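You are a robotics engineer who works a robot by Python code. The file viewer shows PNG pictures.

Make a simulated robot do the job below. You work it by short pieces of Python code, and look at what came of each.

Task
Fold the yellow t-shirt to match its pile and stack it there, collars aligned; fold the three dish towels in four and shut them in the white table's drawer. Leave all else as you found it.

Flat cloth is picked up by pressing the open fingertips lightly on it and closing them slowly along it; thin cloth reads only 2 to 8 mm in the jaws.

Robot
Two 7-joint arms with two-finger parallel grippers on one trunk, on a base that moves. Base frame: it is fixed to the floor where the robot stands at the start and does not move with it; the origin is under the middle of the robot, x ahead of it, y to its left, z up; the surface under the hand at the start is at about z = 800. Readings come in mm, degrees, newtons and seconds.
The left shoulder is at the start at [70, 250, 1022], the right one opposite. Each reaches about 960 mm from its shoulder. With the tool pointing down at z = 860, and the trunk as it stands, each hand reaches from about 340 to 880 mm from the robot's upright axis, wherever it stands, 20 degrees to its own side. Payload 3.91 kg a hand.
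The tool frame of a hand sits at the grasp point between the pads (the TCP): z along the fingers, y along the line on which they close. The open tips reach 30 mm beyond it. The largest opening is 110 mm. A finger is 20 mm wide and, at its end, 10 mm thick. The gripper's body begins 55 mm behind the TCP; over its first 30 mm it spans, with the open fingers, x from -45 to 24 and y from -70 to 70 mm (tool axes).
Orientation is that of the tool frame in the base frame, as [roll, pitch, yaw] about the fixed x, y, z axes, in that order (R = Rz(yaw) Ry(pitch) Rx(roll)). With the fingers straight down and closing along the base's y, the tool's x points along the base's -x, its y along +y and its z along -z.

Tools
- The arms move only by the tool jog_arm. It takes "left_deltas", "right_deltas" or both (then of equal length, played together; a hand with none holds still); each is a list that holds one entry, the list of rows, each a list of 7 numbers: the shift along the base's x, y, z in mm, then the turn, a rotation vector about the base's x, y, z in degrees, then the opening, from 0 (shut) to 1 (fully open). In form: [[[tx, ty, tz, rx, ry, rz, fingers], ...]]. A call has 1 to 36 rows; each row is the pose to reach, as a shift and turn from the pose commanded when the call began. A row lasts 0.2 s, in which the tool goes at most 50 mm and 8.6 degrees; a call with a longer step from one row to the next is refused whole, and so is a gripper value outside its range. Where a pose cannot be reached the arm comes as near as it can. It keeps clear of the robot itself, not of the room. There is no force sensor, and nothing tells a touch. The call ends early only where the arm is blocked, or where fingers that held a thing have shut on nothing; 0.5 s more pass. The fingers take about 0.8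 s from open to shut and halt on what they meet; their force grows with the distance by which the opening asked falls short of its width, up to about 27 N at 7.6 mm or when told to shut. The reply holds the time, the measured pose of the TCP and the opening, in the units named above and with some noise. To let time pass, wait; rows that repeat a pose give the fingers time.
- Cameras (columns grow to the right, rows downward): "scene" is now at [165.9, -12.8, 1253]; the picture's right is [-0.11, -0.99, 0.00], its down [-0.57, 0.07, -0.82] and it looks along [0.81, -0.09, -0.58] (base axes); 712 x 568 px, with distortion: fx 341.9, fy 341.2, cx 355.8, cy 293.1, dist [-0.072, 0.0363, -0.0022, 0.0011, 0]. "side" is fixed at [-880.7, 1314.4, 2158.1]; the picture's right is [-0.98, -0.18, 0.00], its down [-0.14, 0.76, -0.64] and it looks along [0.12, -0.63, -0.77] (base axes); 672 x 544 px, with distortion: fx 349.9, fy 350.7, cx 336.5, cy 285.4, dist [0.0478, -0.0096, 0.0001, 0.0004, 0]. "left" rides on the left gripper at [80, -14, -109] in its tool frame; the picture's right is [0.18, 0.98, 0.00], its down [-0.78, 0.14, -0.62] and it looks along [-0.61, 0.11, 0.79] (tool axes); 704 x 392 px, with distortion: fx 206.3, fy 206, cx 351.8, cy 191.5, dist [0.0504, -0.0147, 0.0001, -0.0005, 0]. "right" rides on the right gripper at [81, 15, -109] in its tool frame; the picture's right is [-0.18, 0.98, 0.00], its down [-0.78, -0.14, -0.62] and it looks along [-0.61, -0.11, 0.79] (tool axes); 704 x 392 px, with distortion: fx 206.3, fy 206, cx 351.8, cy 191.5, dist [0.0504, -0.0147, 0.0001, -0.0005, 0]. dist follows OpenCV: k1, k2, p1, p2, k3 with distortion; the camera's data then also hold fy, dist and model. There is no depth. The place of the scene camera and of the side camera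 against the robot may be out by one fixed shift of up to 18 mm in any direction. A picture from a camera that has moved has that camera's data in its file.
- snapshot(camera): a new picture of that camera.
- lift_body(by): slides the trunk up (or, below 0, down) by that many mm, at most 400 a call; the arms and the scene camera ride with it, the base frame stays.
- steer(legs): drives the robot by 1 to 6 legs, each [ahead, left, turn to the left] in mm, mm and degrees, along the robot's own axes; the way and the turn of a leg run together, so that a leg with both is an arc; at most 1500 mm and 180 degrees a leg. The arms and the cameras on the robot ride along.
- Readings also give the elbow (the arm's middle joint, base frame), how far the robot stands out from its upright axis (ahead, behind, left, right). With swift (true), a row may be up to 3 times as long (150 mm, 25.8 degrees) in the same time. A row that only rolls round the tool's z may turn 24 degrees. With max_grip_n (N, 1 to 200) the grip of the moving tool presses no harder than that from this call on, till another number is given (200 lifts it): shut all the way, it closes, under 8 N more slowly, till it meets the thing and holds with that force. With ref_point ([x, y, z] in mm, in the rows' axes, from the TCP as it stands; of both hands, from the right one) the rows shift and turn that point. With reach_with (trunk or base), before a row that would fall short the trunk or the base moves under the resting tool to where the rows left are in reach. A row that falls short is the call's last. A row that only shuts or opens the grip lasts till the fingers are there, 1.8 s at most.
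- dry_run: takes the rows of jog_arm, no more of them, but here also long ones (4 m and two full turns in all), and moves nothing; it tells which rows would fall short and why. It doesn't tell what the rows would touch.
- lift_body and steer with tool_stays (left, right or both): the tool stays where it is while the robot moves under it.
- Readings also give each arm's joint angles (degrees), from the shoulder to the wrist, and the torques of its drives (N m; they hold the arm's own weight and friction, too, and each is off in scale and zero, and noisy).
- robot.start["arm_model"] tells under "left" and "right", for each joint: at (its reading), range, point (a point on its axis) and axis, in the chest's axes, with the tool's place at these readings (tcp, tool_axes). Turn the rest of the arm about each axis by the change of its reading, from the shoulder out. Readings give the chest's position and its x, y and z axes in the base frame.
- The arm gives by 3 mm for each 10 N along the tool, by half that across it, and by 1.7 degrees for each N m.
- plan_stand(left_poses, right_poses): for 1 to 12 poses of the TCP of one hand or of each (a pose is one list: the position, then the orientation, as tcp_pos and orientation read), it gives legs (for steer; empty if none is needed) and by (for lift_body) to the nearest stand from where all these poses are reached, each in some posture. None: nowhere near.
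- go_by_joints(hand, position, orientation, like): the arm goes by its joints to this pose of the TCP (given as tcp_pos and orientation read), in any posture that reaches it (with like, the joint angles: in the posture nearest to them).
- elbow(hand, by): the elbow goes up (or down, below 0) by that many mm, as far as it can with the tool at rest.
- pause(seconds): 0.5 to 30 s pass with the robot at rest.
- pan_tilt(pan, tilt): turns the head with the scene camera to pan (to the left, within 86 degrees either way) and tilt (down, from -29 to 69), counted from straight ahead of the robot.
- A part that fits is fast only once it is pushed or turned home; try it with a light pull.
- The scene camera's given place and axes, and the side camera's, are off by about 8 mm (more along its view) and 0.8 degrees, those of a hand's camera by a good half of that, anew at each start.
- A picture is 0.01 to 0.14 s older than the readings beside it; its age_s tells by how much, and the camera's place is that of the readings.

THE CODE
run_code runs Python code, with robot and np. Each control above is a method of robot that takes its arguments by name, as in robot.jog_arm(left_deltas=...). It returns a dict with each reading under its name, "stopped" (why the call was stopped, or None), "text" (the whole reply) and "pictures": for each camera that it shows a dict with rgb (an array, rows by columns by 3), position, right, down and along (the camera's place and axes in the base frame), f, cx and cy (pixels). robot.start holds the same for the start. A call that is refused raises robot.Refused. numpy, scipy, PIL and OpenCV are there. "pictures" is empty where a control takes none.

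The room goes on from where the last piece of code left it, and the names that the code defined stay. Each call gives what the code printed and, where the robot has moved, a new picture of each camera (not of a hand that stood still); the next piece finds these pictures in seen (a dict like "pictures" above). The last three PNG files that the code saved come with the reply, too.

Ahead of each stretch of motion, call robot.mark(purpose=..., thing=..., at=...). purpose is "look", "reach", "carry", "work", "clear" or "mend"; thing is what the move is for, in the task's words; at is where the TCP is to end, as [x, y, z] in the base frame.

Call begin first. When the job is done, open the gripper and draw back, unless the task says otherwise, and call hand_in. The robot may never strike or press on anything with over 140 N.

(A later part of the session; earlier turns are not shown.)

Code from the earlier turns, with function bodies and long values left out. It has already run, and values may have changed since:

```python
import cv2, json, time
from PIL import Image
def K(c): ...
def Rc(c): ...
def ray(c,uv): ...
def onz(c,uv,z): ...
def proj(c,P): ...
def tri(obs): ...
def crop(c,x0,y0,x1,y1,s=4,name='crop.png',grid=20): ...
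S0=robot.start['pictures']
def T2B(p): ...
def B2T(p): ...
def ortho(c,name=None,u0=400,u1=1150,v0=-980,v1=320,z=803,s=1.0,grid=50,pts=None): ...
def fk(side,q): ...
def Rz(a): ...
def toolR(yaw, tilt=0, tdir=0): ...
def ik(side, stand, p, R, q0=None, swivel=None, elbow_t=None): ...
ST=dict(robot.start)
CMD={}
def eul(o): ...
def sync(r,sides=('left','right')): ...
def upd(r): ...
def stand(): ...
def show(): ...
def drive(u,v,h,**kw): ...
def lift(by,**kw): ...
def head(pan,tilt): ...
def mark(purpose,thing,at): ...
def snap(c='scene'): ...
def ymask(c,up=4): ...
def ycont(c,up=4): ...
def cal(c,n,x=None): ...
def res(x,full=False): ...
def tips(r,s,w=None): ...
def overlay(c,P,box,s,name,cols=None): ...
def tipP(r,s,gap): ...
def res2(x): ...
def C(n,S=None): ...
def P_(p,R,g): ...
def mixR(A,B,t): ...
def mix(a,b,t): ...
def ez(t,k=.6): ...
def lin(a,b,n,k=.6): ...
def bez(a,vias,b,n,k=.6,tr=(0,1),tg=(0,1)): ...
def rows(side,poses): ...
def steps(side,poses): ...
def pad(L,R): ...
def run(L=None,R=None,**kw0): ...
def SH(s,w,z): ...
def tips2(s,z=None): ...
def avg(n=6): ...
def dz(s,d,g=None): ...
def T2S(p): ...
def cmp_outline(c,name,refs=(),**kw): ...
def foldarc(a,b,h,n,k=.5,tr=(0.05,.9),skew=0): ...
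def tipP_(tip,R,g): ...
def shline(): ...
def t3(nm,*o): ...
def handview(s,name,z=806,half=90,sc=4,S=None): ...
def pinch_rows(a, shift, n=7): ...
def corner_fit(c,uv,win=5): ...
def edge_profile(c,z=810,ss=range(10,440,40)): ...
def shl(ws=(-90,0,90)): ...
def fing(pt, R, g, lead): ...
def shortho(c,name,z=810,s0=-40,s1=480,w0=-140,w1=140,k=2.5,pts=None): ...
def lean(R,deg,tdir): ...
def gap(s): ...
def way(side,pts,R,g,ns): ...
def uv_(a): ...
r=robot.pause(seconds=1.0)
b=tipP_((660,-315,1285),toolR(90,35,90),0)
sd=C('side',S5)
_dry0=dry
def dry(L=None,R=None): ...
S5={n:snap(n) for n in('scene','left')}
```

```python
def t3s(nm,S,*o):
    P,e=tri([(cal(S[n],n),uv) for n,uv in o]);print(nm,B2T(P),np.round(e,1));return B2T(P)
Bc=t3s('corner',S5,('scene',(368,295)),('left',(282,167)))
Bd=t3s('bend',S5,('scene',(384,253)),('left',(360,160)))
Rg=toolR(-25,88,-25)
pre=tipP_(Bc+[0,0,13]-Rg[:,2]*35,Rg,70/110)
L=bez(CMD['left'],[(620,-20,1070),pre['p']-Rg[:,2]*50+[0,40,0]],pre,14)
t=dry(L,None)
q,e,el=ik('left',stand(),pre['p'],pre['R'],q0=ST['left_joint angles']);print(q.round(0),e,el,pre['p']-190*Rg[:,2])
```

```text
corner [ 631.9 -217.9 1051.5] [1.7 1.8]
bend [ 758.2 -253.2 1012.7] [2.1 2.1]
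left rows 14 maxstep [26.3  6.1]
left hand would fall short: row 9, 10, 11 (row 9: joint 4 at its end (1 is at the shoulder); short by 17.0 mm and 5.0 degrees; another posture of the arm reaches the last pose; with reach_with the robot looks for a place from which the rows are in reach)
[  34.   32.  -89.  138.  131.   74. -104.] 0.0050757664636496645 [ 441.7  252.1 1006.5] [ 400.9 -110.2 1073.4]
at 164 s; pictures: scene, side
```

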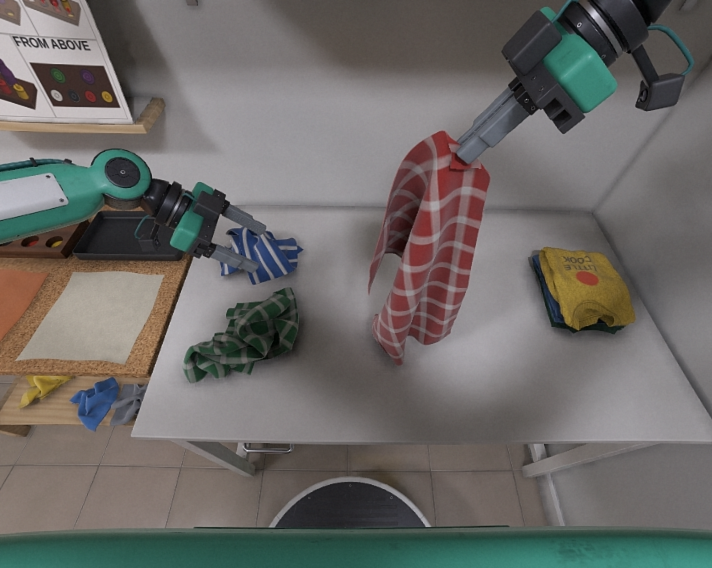

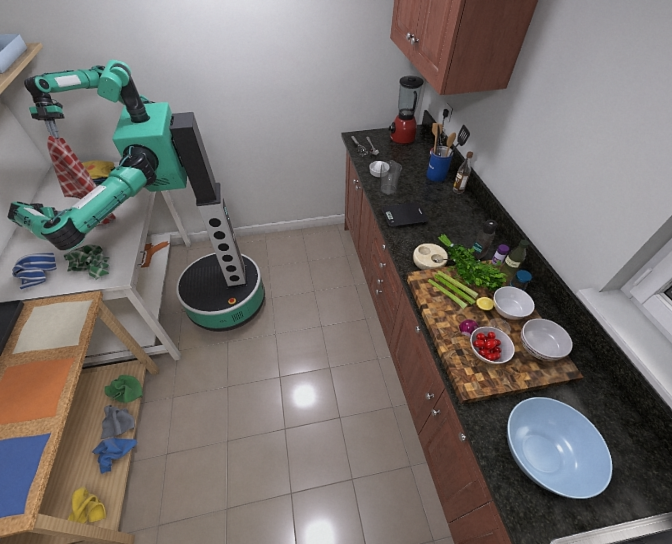

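```python
Rg=toolR(-38,78,-38)
pre=tipP_(Bc+[0,0,11]-Rg[:,2]*22,Rg,70/110)
L=bez(CMD['left'],[(670,-80,1075),pre['p']-Rg[:,2]*30+[0,25,0]],pre,13)
t=dry(L,None)
mark('reach','red dish towel',pre['p'])
if 'every row' in t:
    run(L,None);show()
    S5={n:snap(n) for n in('scene','left')}
    crop(S5['left'],230,60,470,240,5,'b.png',grid=10);crop(S5['scene'],280,200,460,380,5,'c.png',grid=10)
```

```text
left rows 13 maxstep [25.6  5.2]
every row is in reach
t 168.2 stopped None stand [ 172.9 -195.3    0.  1294.4] out [550.0, 290.0, 560.0, 630.0]
  left tcp [ 591.5 -186.  1072.9] cmd [ 591.8 -186.6 1073.4] w 71.4 elb [ 414.  286. 1020.] q [ 32.  38. -73. 140. -20. -57.  60.] tq [11.6  2.6  8.   6.9 -0.9  0.3  0.1]
  right tcp [ 660.  -333.2 1310.2] cmd [ 660.  -332.2 1309.6] w 2.3 elb [ 483. -755. 1373.] q [107.  53. -84. 115. 123. -72. -26.] tq [16.3 -6.1 11.  -3.1  0.4  0.2 -0.1]
at 168 s; pictures: scene, left, side, b.png, c.png
```

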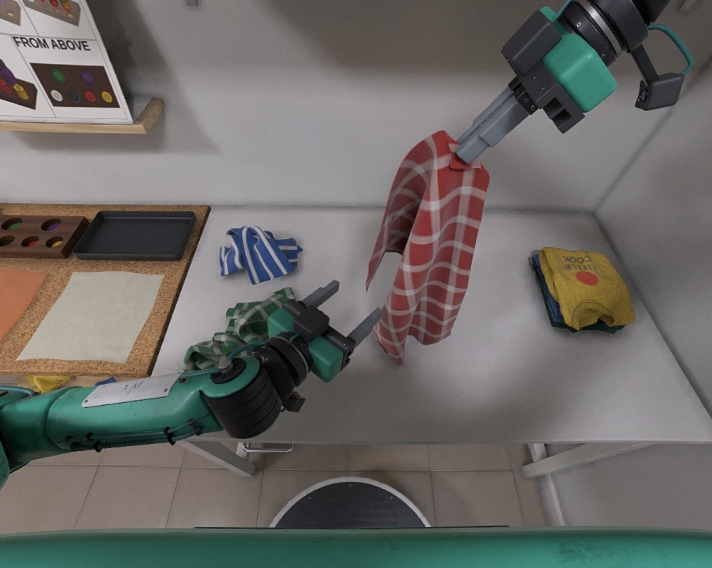

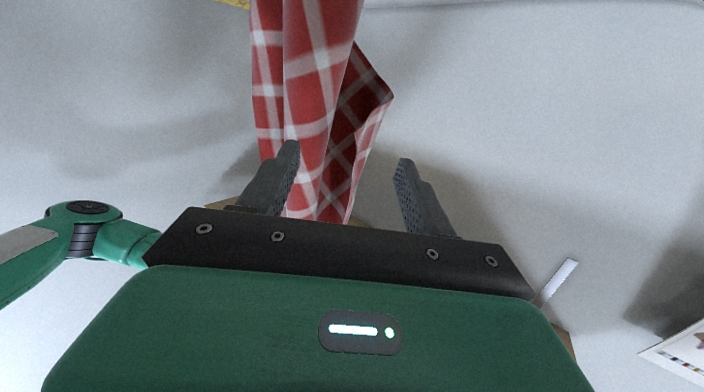

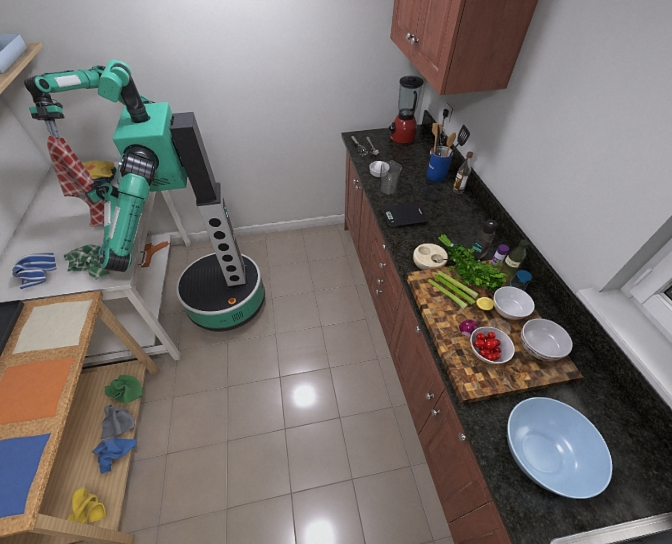

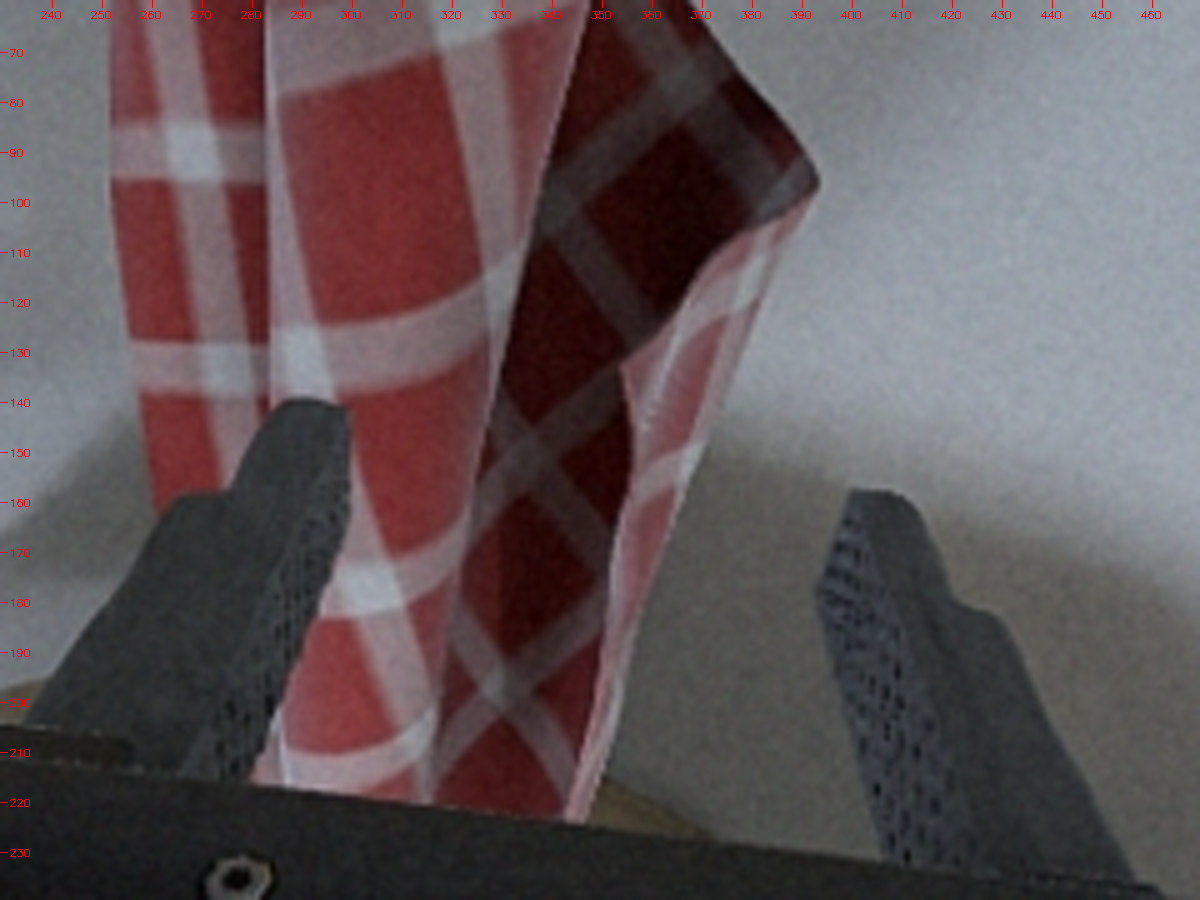

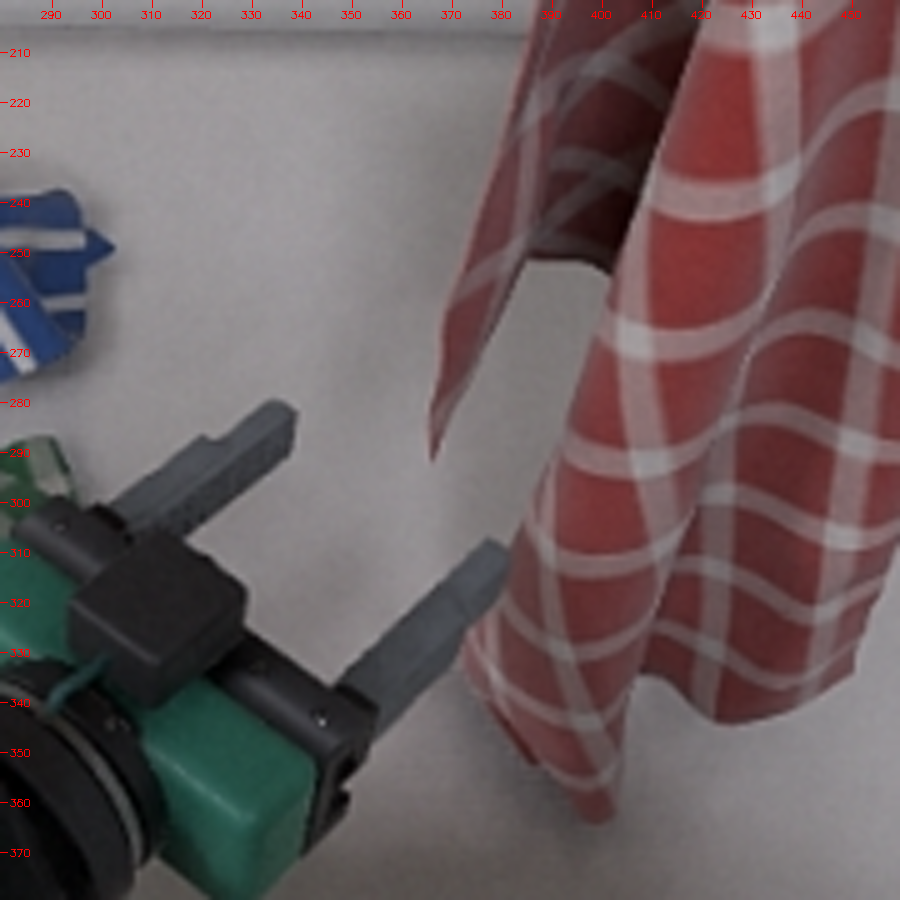

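```python
Bc=t3s('corner',S5,('scene',(366,292)),('left',(353.5,133)))
c=CMD['left'];loc=c['R'].T@(Bc-c['p']);print(loc)
tgt=P_(c['p']+c['R']@(loc-np.array([11,-2,3])),c['R'],60/110)
L=lin(c,tgt,4)+[P_(tgt['p'],tgt['R'],g) for g in(.4,.27,.14,0,0)]
run(L,None);show()
S5={n:snap(n) for n in('scene','left')}
crop(S5['left'],230,60,470,240,4,'b.png',grid=10);crop(S5['scene'],280,200,460,380,4,'c.png',grid=10)
```

```text
corner [ 635.1 -215.5 1049. ] [0.5 0.9]
[13.   3.9 55.9]
t 171.1 stopped None stand [ 172.9 -195.3    0.  1294.4] out [550.0, 290.0, 530.0, 630.0]
  left tcp [ 634.8 -213.3 1060.5] cmd [ 635.8 -213.6 1060.4] w 2.0 elb [ 437.  258. 1014.] q [ 34.  33. -72. 132. -17. -54.  60.] tq [14.   2.   8.8  6.6 -0.9  0.3  0.1]
  right tcp [ 660.  -333.3 1310.2] cmd [ 660.  -332.2 1309.6] w 2.3 elb [ 483. -755. 1373.] q [107.  53. -84. 115. 123. -72. -26.] tq [15.9 -5.8 11.4 -2.8  0.5  0.2 -0.2]
at 172 s; pictures: scene, left, side, b.png, c.png
```

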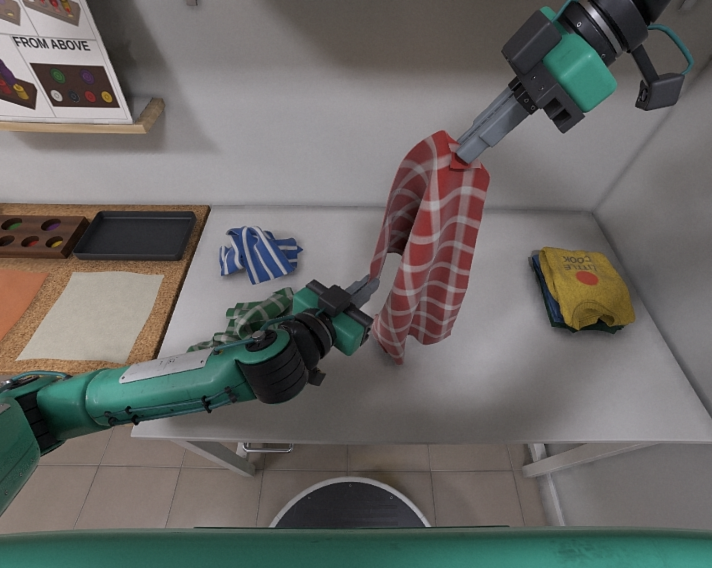

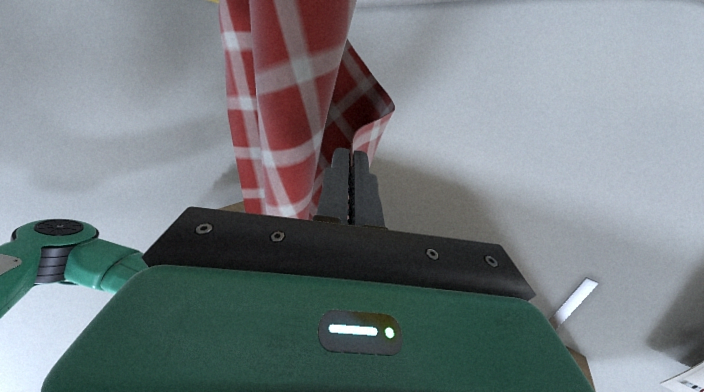

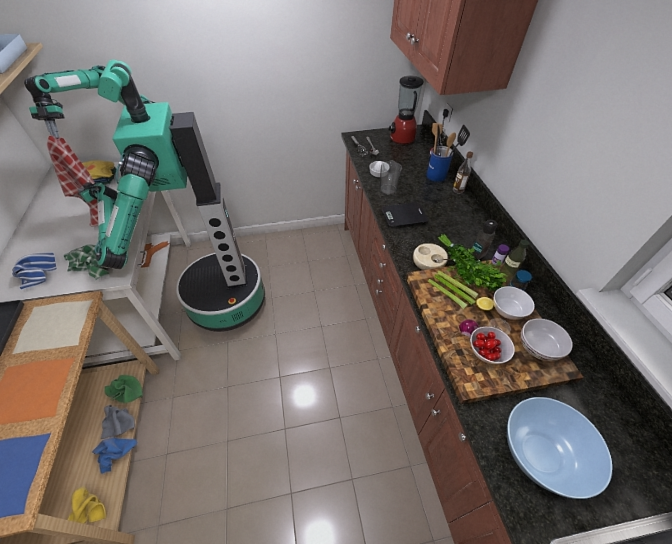

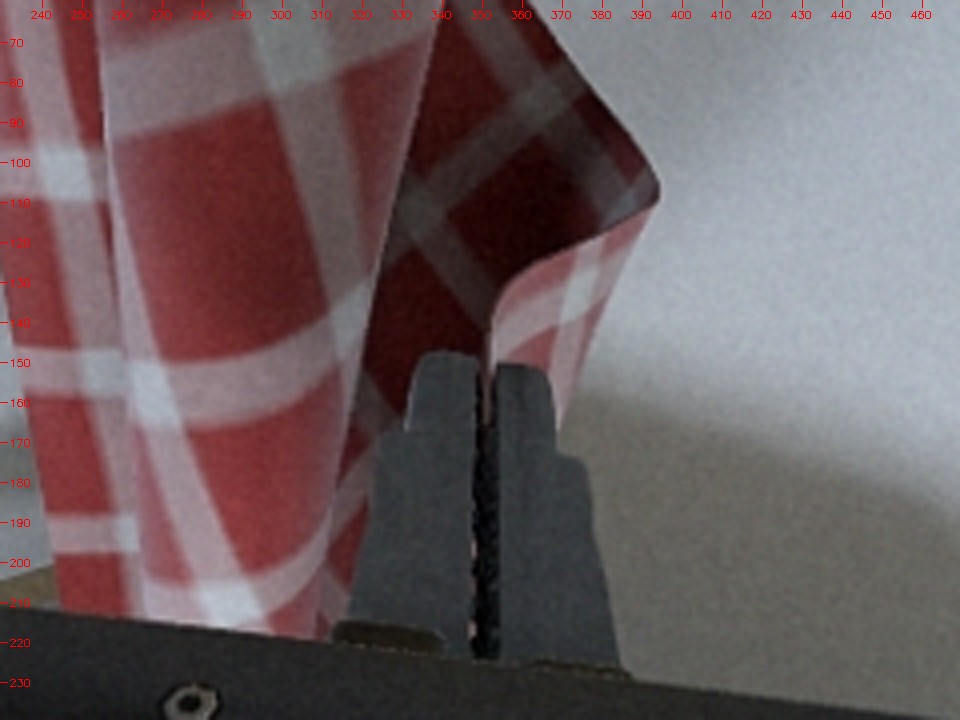

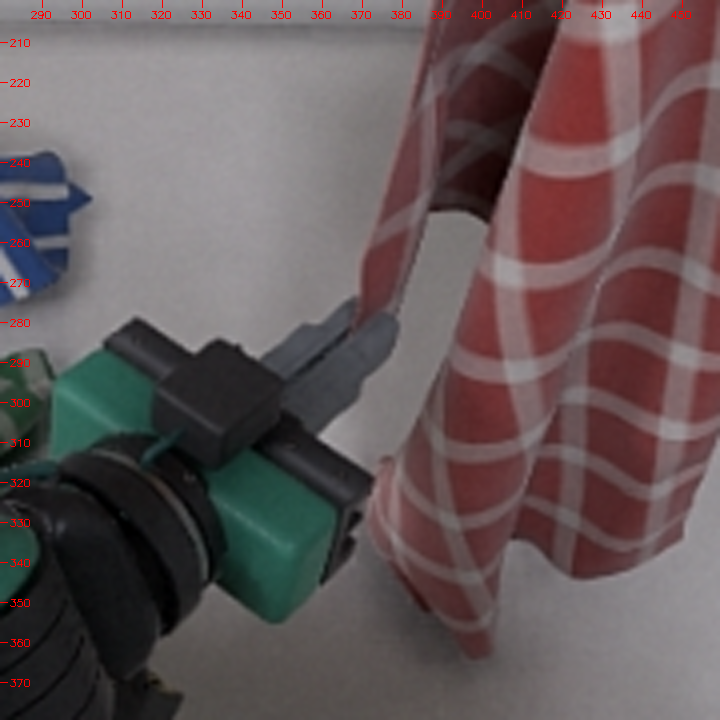

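```python
mark('work','red dish towel',(640,-180,1335))
bl=tipP_((640,-185,1305),toolR(-90,18,-90),0);br=tipP_((640,-420,1305),toolR(90,35,90),0)
L=bez(CMD['left'],[(650,-160,1200)],bl,18);R=lin(CMD['right'],br,18)
def tipof(q): return q['p']+30*q['R'][:,2]
print([round(np.linalg.norm(tipof(a)-tipof(b))) for a,b in zip(L,R)])
t=dry(L,R)
if 'every row' in t:
    run(L,R);show()
```

```text
[242, 237, 231, 225, 220, 215, 211, 208, 207, 207, 209, 212, 216, 220, 224, 228, 232, 235]
left rows 18 maxstep [19.9  5. ]
right rows 18 maxstep [7.8 0. ]
every row is in reach
t 176.3 stopped None stand [ 172.9 -195.3    0.  1295.1] out [530.0, 290.0, 500.0, 690.0]
  left tcp [ 639.1 -176.  1333.5] cmd [ 640.  -175.7 1333.5] w 2.0 elb [ 591.  225. 1378.] q [102.  28. -69. 109. 110. -93.  -4.] tq [21.3 -0.7 11.9 -2.9 -0.2  0.1  0.1]
  right tcp [ 639.4 -437.9 1330.1] cmd [ 640.  -437.2 1329.6] w 2.3 elb [ 408. -806. 1353.] q [108.  67. -80. 115. 129. -82. -36.] tq [13.7 -9.  11.1 -2.8  0.5  0.2 -0.1]
at 177 s; pictures: scene, right, left, side
```

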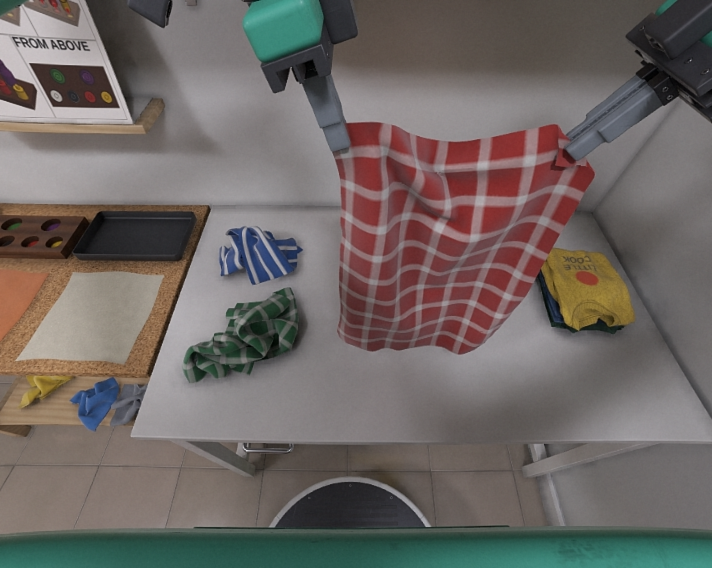

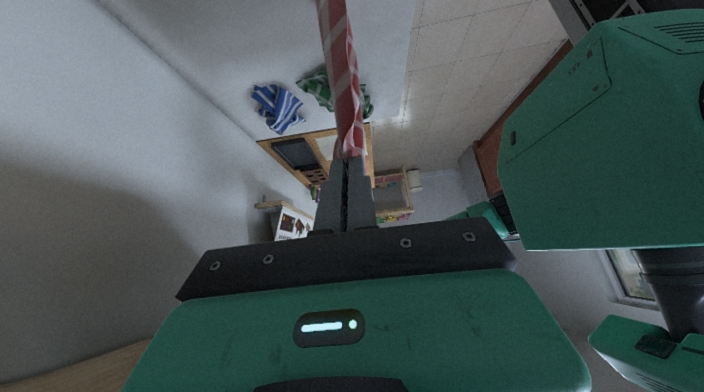

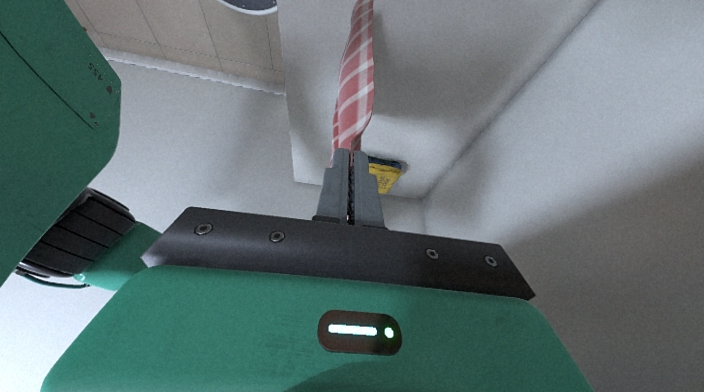

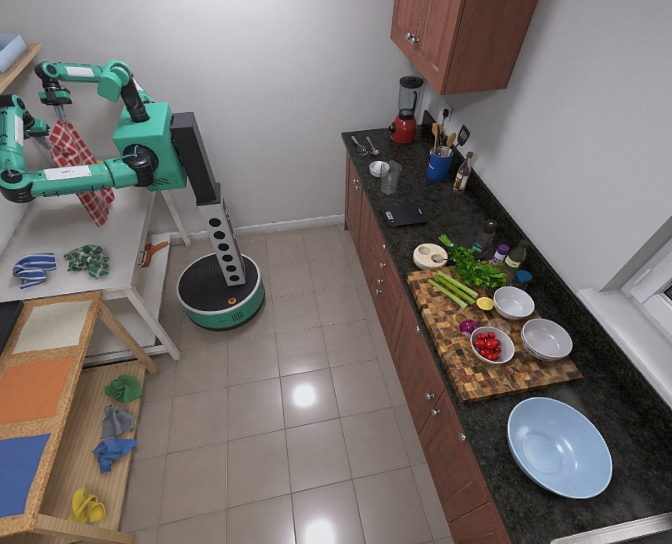

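```python
def vortho(c,name,u=640,v0=-560,v1=-60,z0=780,z1=1380,k=1.6):
    vv,zz=np.meshgrid(v1-(np.arange(int((v1-v0)*k))+.5)/k,z1-(np.arange(int((z1-z0)*k))+.5)/k)
    P=np.c_[np.full(vv.size,u),vv.ravel(),zz.ravel()]
    uv=proj(c,T2B(P)).reshape(*vv.shape,2).astype(np.float32)
    im=cv2.remap(c['rgb'],uv[...,0],uv[...,1],cv2.INTER_CUBIC);ov=im.copy();st=50
    for v in range(-(-v0//st)*st,v1,st): cv2.line(ov,(int((v1-v)*k),0),(int((v1-v)*k),9999),(0,255,255),1)
    for z in range(-(-z0//st)*st,z1,st): cv2.line(ov,(0,int((z1-z)*k)),(9999,int((z1-z)*k)),(0,255,255),1)
    im=cv2.addWeighted(im,.8,ov,.2,0)
    for v in range(-(-v0//st)*st,v1,st): cv2.putText(im,str(v),(int((v1-v)*k)-12,12),0,.38,(255,0,0),1)
    for z in range(-(-z0//st)*st,z1,st): cv2.putText(im,str(z),(2,int((z1-z)*k)+4),0,.38,(255,0,0),1)
    Image.fromarray(im).save(name)
S6={n:snap(n) for n in('scene','side')}
vortho(C('scene',S6),'a.png');crop(S6['side'],30,100,150,240,7,'b.png',grid=10);crop(S6['scene'],320,280,520,370,5,'c.png',grid=10)
```

```text
at 179 s; pictures: a.png, b.png, c.png
```

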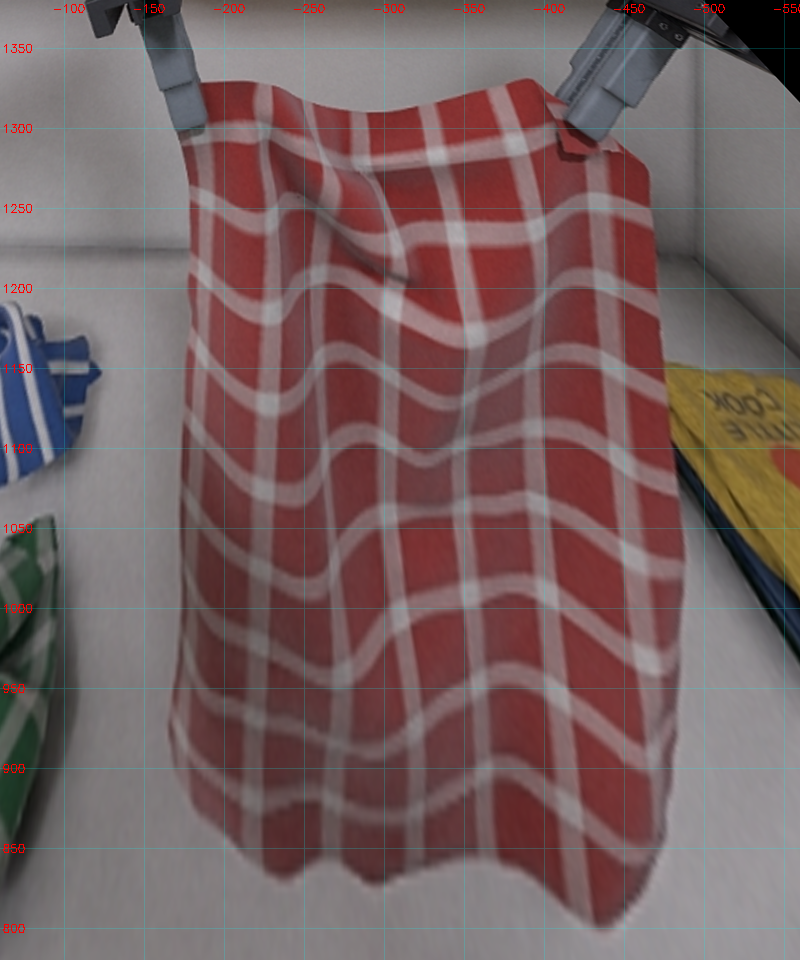

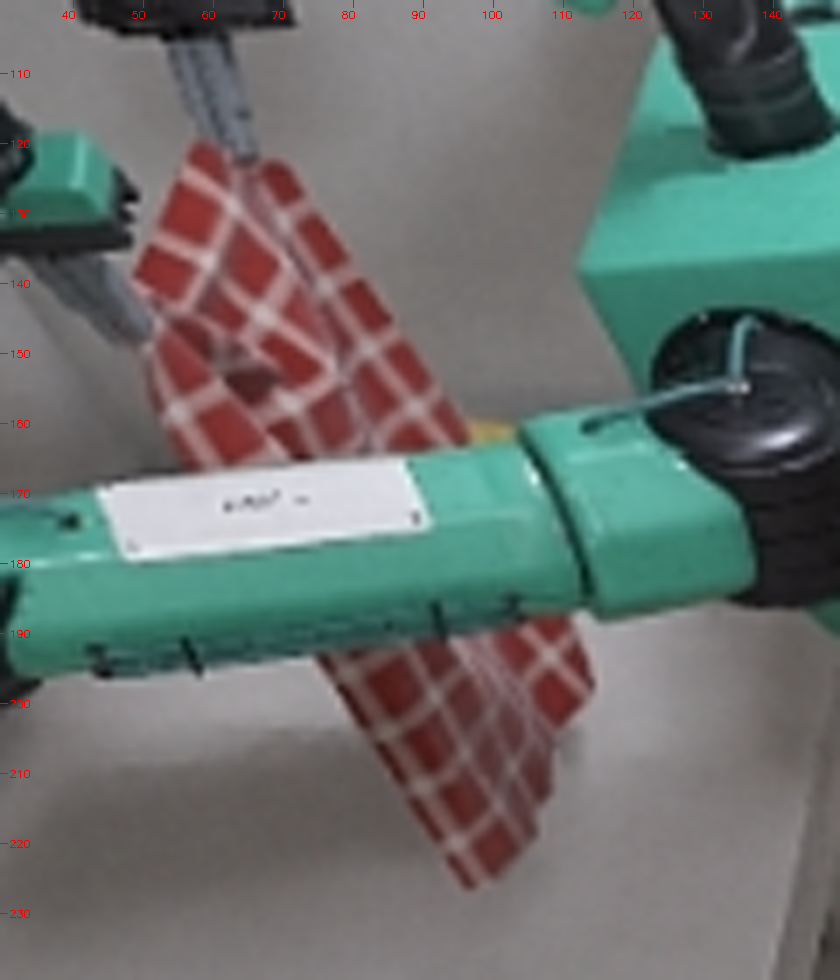

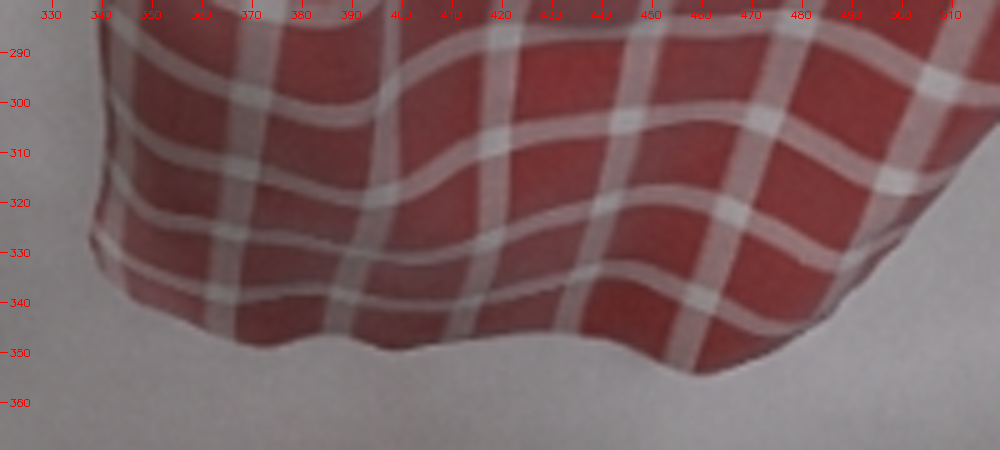

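```python
def RLt(l,f=0): return lean(toolR(-90,l,-90),f,0)
def RRt(l,f=0): return lean(toolR(90,l,90),f,0)
vl,vr=-128,-418
l1=tipP_((512,vl,1272),RLt(8,10),0);r1=tipP_((512,vr,1272),RRt(30,10),0)
l2=tipP_((825,vl,1005),RLt(8,-12),0);r2=tipP_((825,vr,1005),RRt(26,-12),0)
L=lin(CMD['left'],l1,11,.9);R=lin(CMD['right'],r1,11,.9)
L2=bez(l1,[l1['p']+[75,0,-75]],l2,20,k=.5);R2=bez(r1,[r1['p']+[75,0,-75]],r2,20,k=.5)
t=dry(L+L2,R+R2)
mark('work','red dish towel',r2['p'])
if 'every row' in t:
    run(L+L2,R+R2);show()
    ortho(cal(snap('scene'),'scene'),'a.png',u0=430,u1=900,v0=-560,v1=0,z=805,s=2)
```

```text
left rows 31 maxstep [29.5  1.9]
right rows 31 maxstep [29.4  1.5]
every row is in reach
t 186.3 stopped None stand [ 172.9 -195.3    0.  1295.3] out [760.0, 290.0, 450.0, 580.0]
  left tcp [ 831.1 -124.8 1033.8] cmd [ 831.2 -123.8 1034.1] w 2.0 elb [ 616.  176. 1239.] q [ 81.  21. -86.  72.  96. -89. -39.] tq [27.6  0.8 12.   0.9 -0.2 -0.4  0.1]
  right tcp [ 831.3 -431.8 1030.8] cmd [ 830.6 -431.2 1031.4] w 2.3 elb [ 547. -702. 1263.] q [ 84.  42. -95.  76. 116. -76. -59.] tq [21.5  0.6 11.9  0.9  0.5 -0.4 -0.1]
at 187 s; pictures: scene, right, left, side, a.png
```

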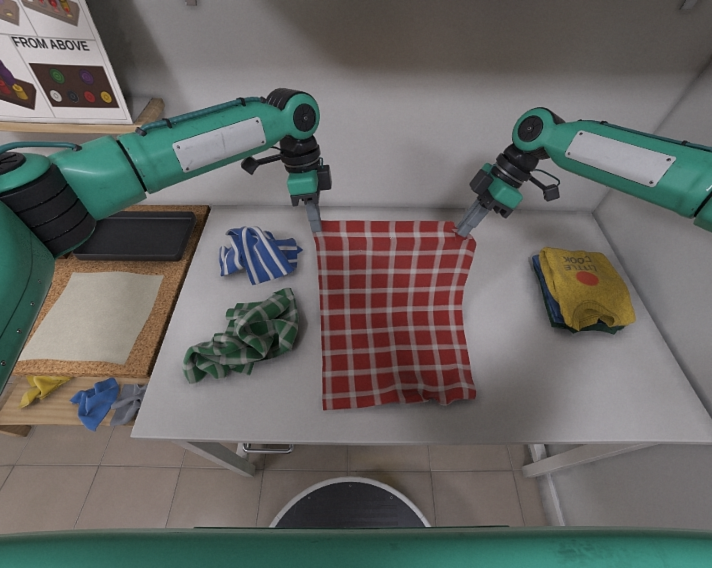

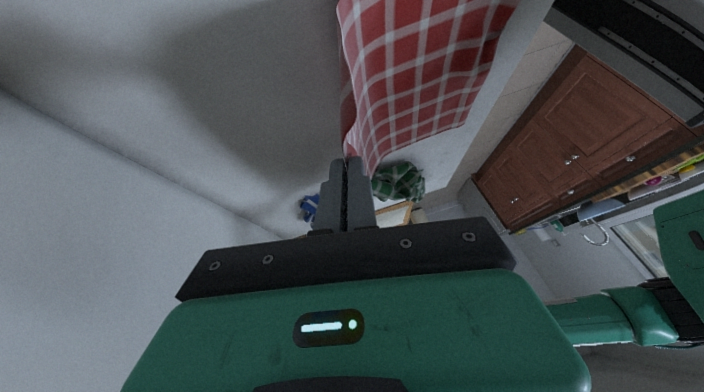

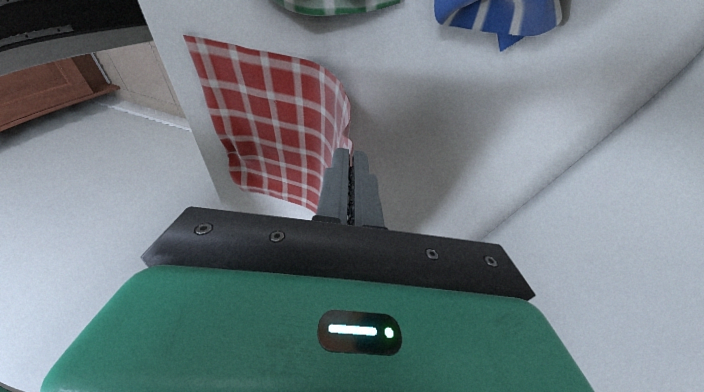

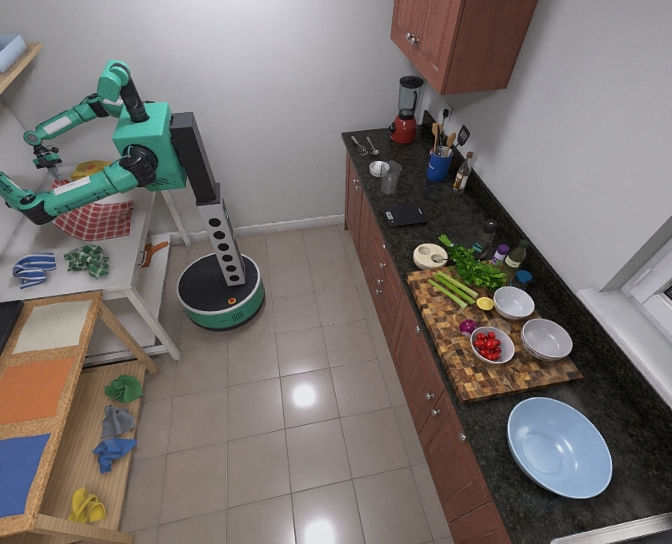

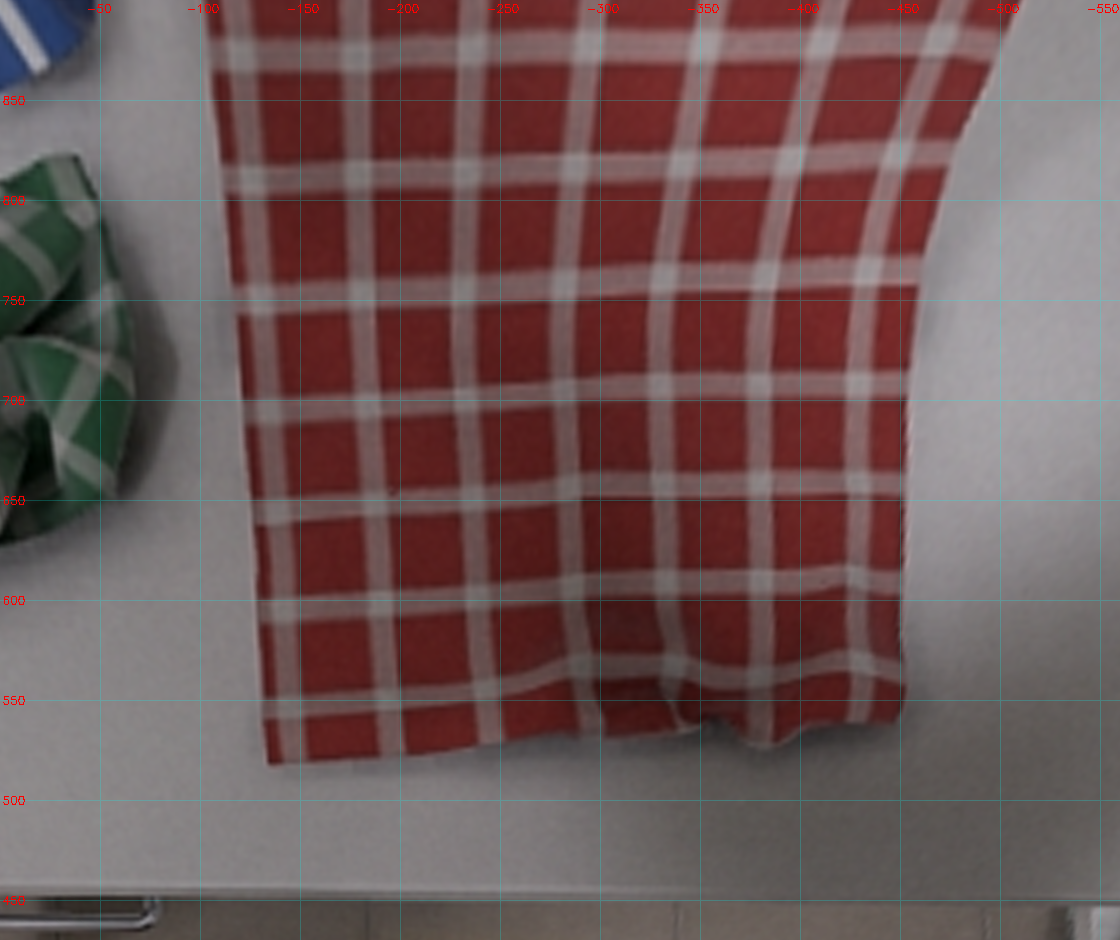

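```python
l3=tipP_((566,-141,830),RLt(8,28),0);r3=tipP_((588,-429,830),RRt(24,28),0)
L=bez(CMD['left'],[(700,-132,1010),(585,-140,920)],l3,18,k=.6);R=bez(CMD['right'],[(712,-436,1010),(605,-440,920)],r3,18,k=.6)
t=dry(L,R)
if 'every row' in t:
    run(L,R);show()
    ortho(cal(snap('scene'),'scene'),'a.png',u0=430,u1=900,v0=-560,v1=0,z=808,s=2)
    crop(snap('left'),200,40,560,230,3,'b.png');crop(snap('right'),150,20,510,230,3,'c.png')
```

```text
left rows 18 maxstep [26.5  2.6]
right rows 18 maxstep [24.8  2.6]
every row is in reach
t 191.2 stopped None stand [ 172.9 -195.3    0.  1294. ] out [450.0, 290.0, 520.0, 690.0]
  left tcp [ 551.5 -135.8  855.9] cmd [ 552.1 -136.8  856.2] w 2.0 elb [ 534.  245. 1104.] q [  58.   31. -110.  126.   16.  -80.   18.] tq [16.5  1.4  9.   5.6 -0.7 -0.2  0. ]
  right tcp [ 575.7 -440.8  854.8] cmd [ 575.1 -441.2  854.2] w 2.3 elb [ 362. -814. 1191.] q [  51.   69. -101.  126.   19.  -32.   -8.] tq [ 9.3 10.7  8.1  8.1 -0.3 -0.  -0.1]
at 192 s; pictures: scene, right, left, side, a.png, b.png, c.png
```

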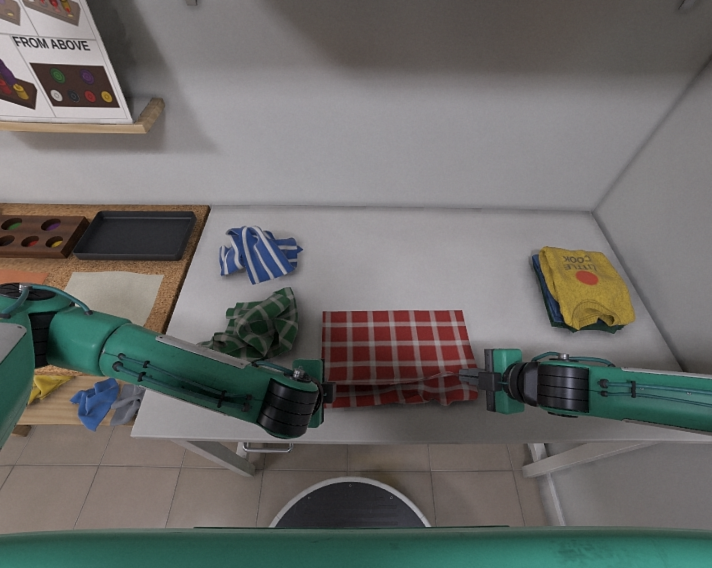

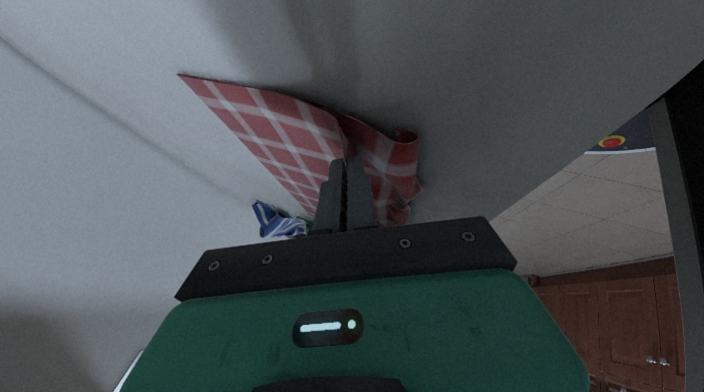

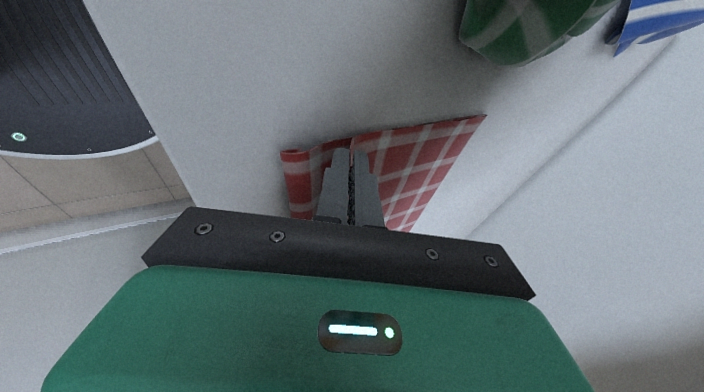

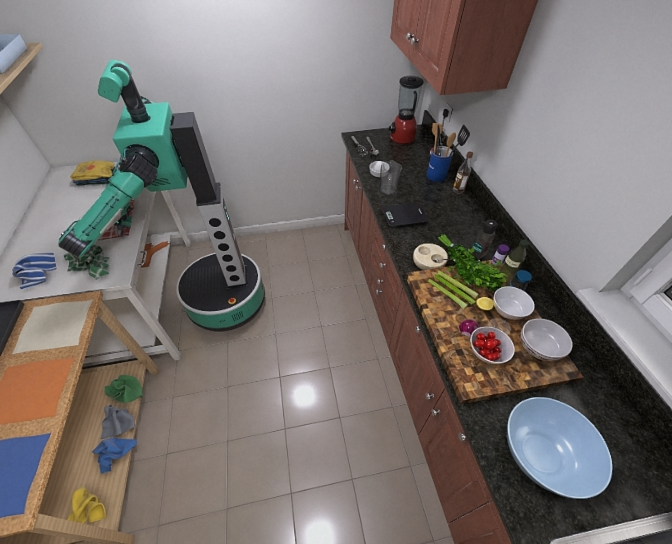

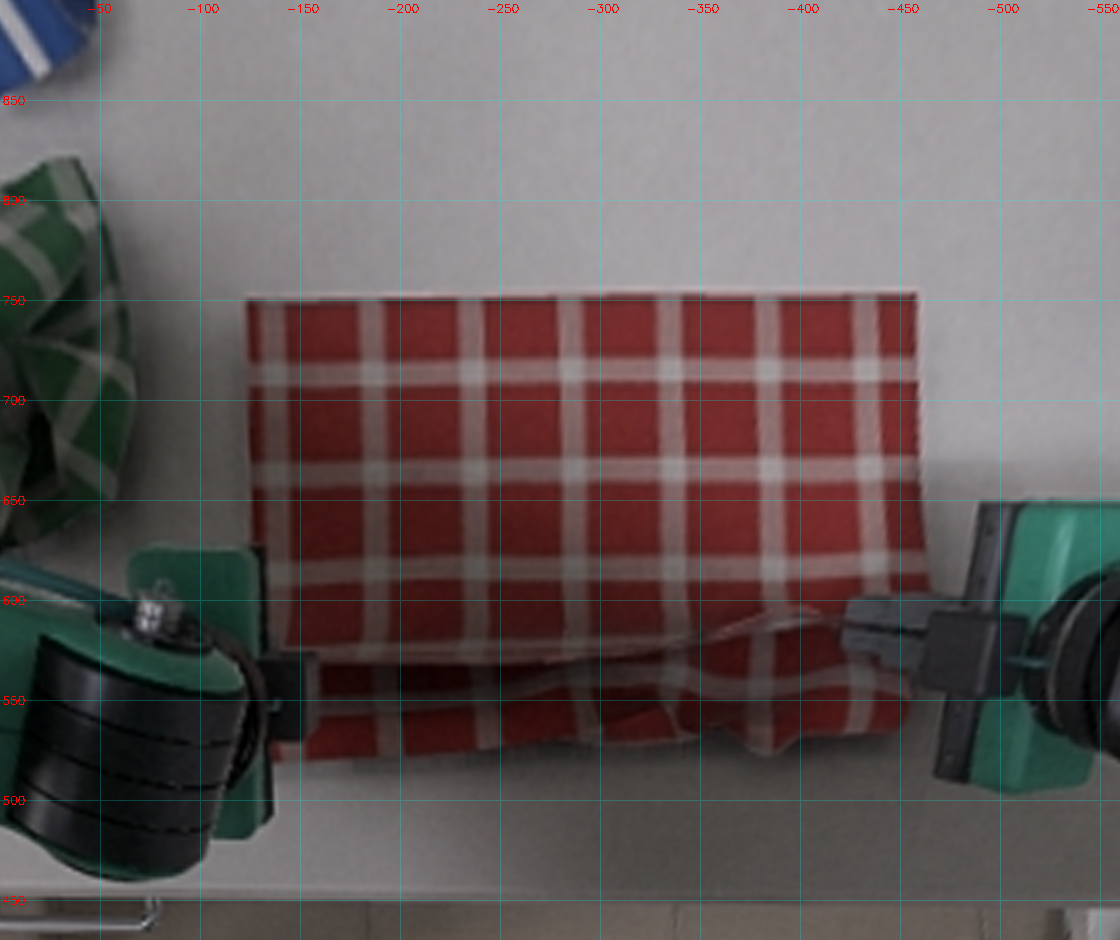

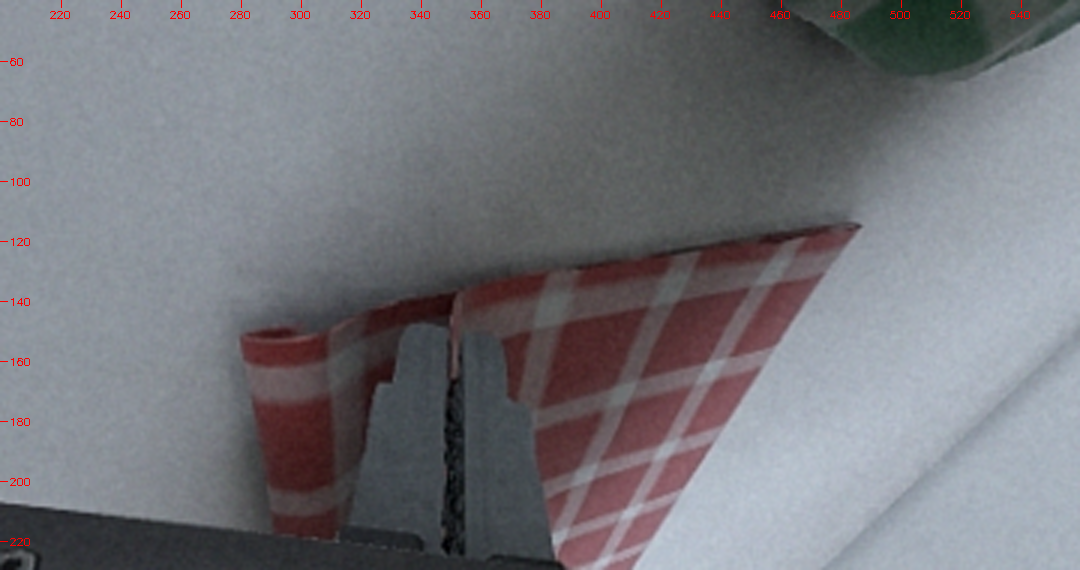

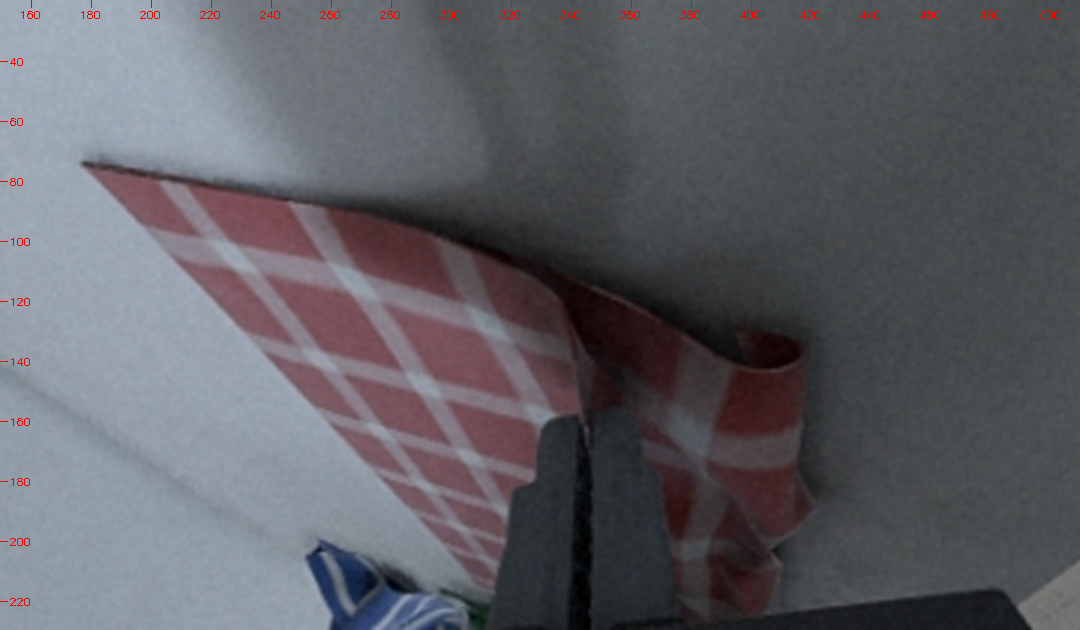

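```python
mark('mend','red dish towel',(810,-420,1325))
vl,vr=-128,-418
l1=tipP_((815,vl,1300),RLt(8,48),0);r1=tipP_((815,vr,1300),RRt(28,48),0)
L=bez(CMD['left'],[(690,-130,1010),(640,-128,1330)],l1,27,k=.8);R=bez(CMD['right'],[(690,-432,1010),(640,-432,1330)],r1,27,k=.8)
t=dry(L,R)
print(max((q['p']-190*q['R'][:,2])[2] for q in L))
if 'every row' in t:
    run(L,R);show()
    S6={n:snap(n) for n in('scene','side')}
    crop(S6['scene'],300,90,560,340,4,'a.png');crop(S6['side'],0,100,130,240,7,'b.png',grid=10)
```

```text
left rows 27 maxstep [32.6  0.9]
right rows 27 maxstep [32.4  0.9]
every row is in reach
1449.1407444327347
t 198.1 stopped None stand [ 172.9 -195.3    0.  1294.1] out [660.0, 290.0, 520.0, 670.0]
  left tcp [ 792.6 -122.8 1320.3] cmd [ 792.9 -123.8 1319.9] w 2.0 elb [ 577.  257. 1361.] q [100.  33. -78. 113.  59. -85. -15.] tq [22.4 -0.4 12.5 -2.3 -1.  -0.   0.1]
  right tcp [ 794.6 -432.  1318.4] cmd [ 795.3 -432.1 1317.7] w 2.3 elb [ 435. -794. 1335.] q [101.  63. -81. 114.  84. -54. -46.] tq [15.6 -4.2 12.  -1.7 -0.2  0.4 -0.2]
at 200 s; pictures: scene, right, left, side, a.png, b.png
```

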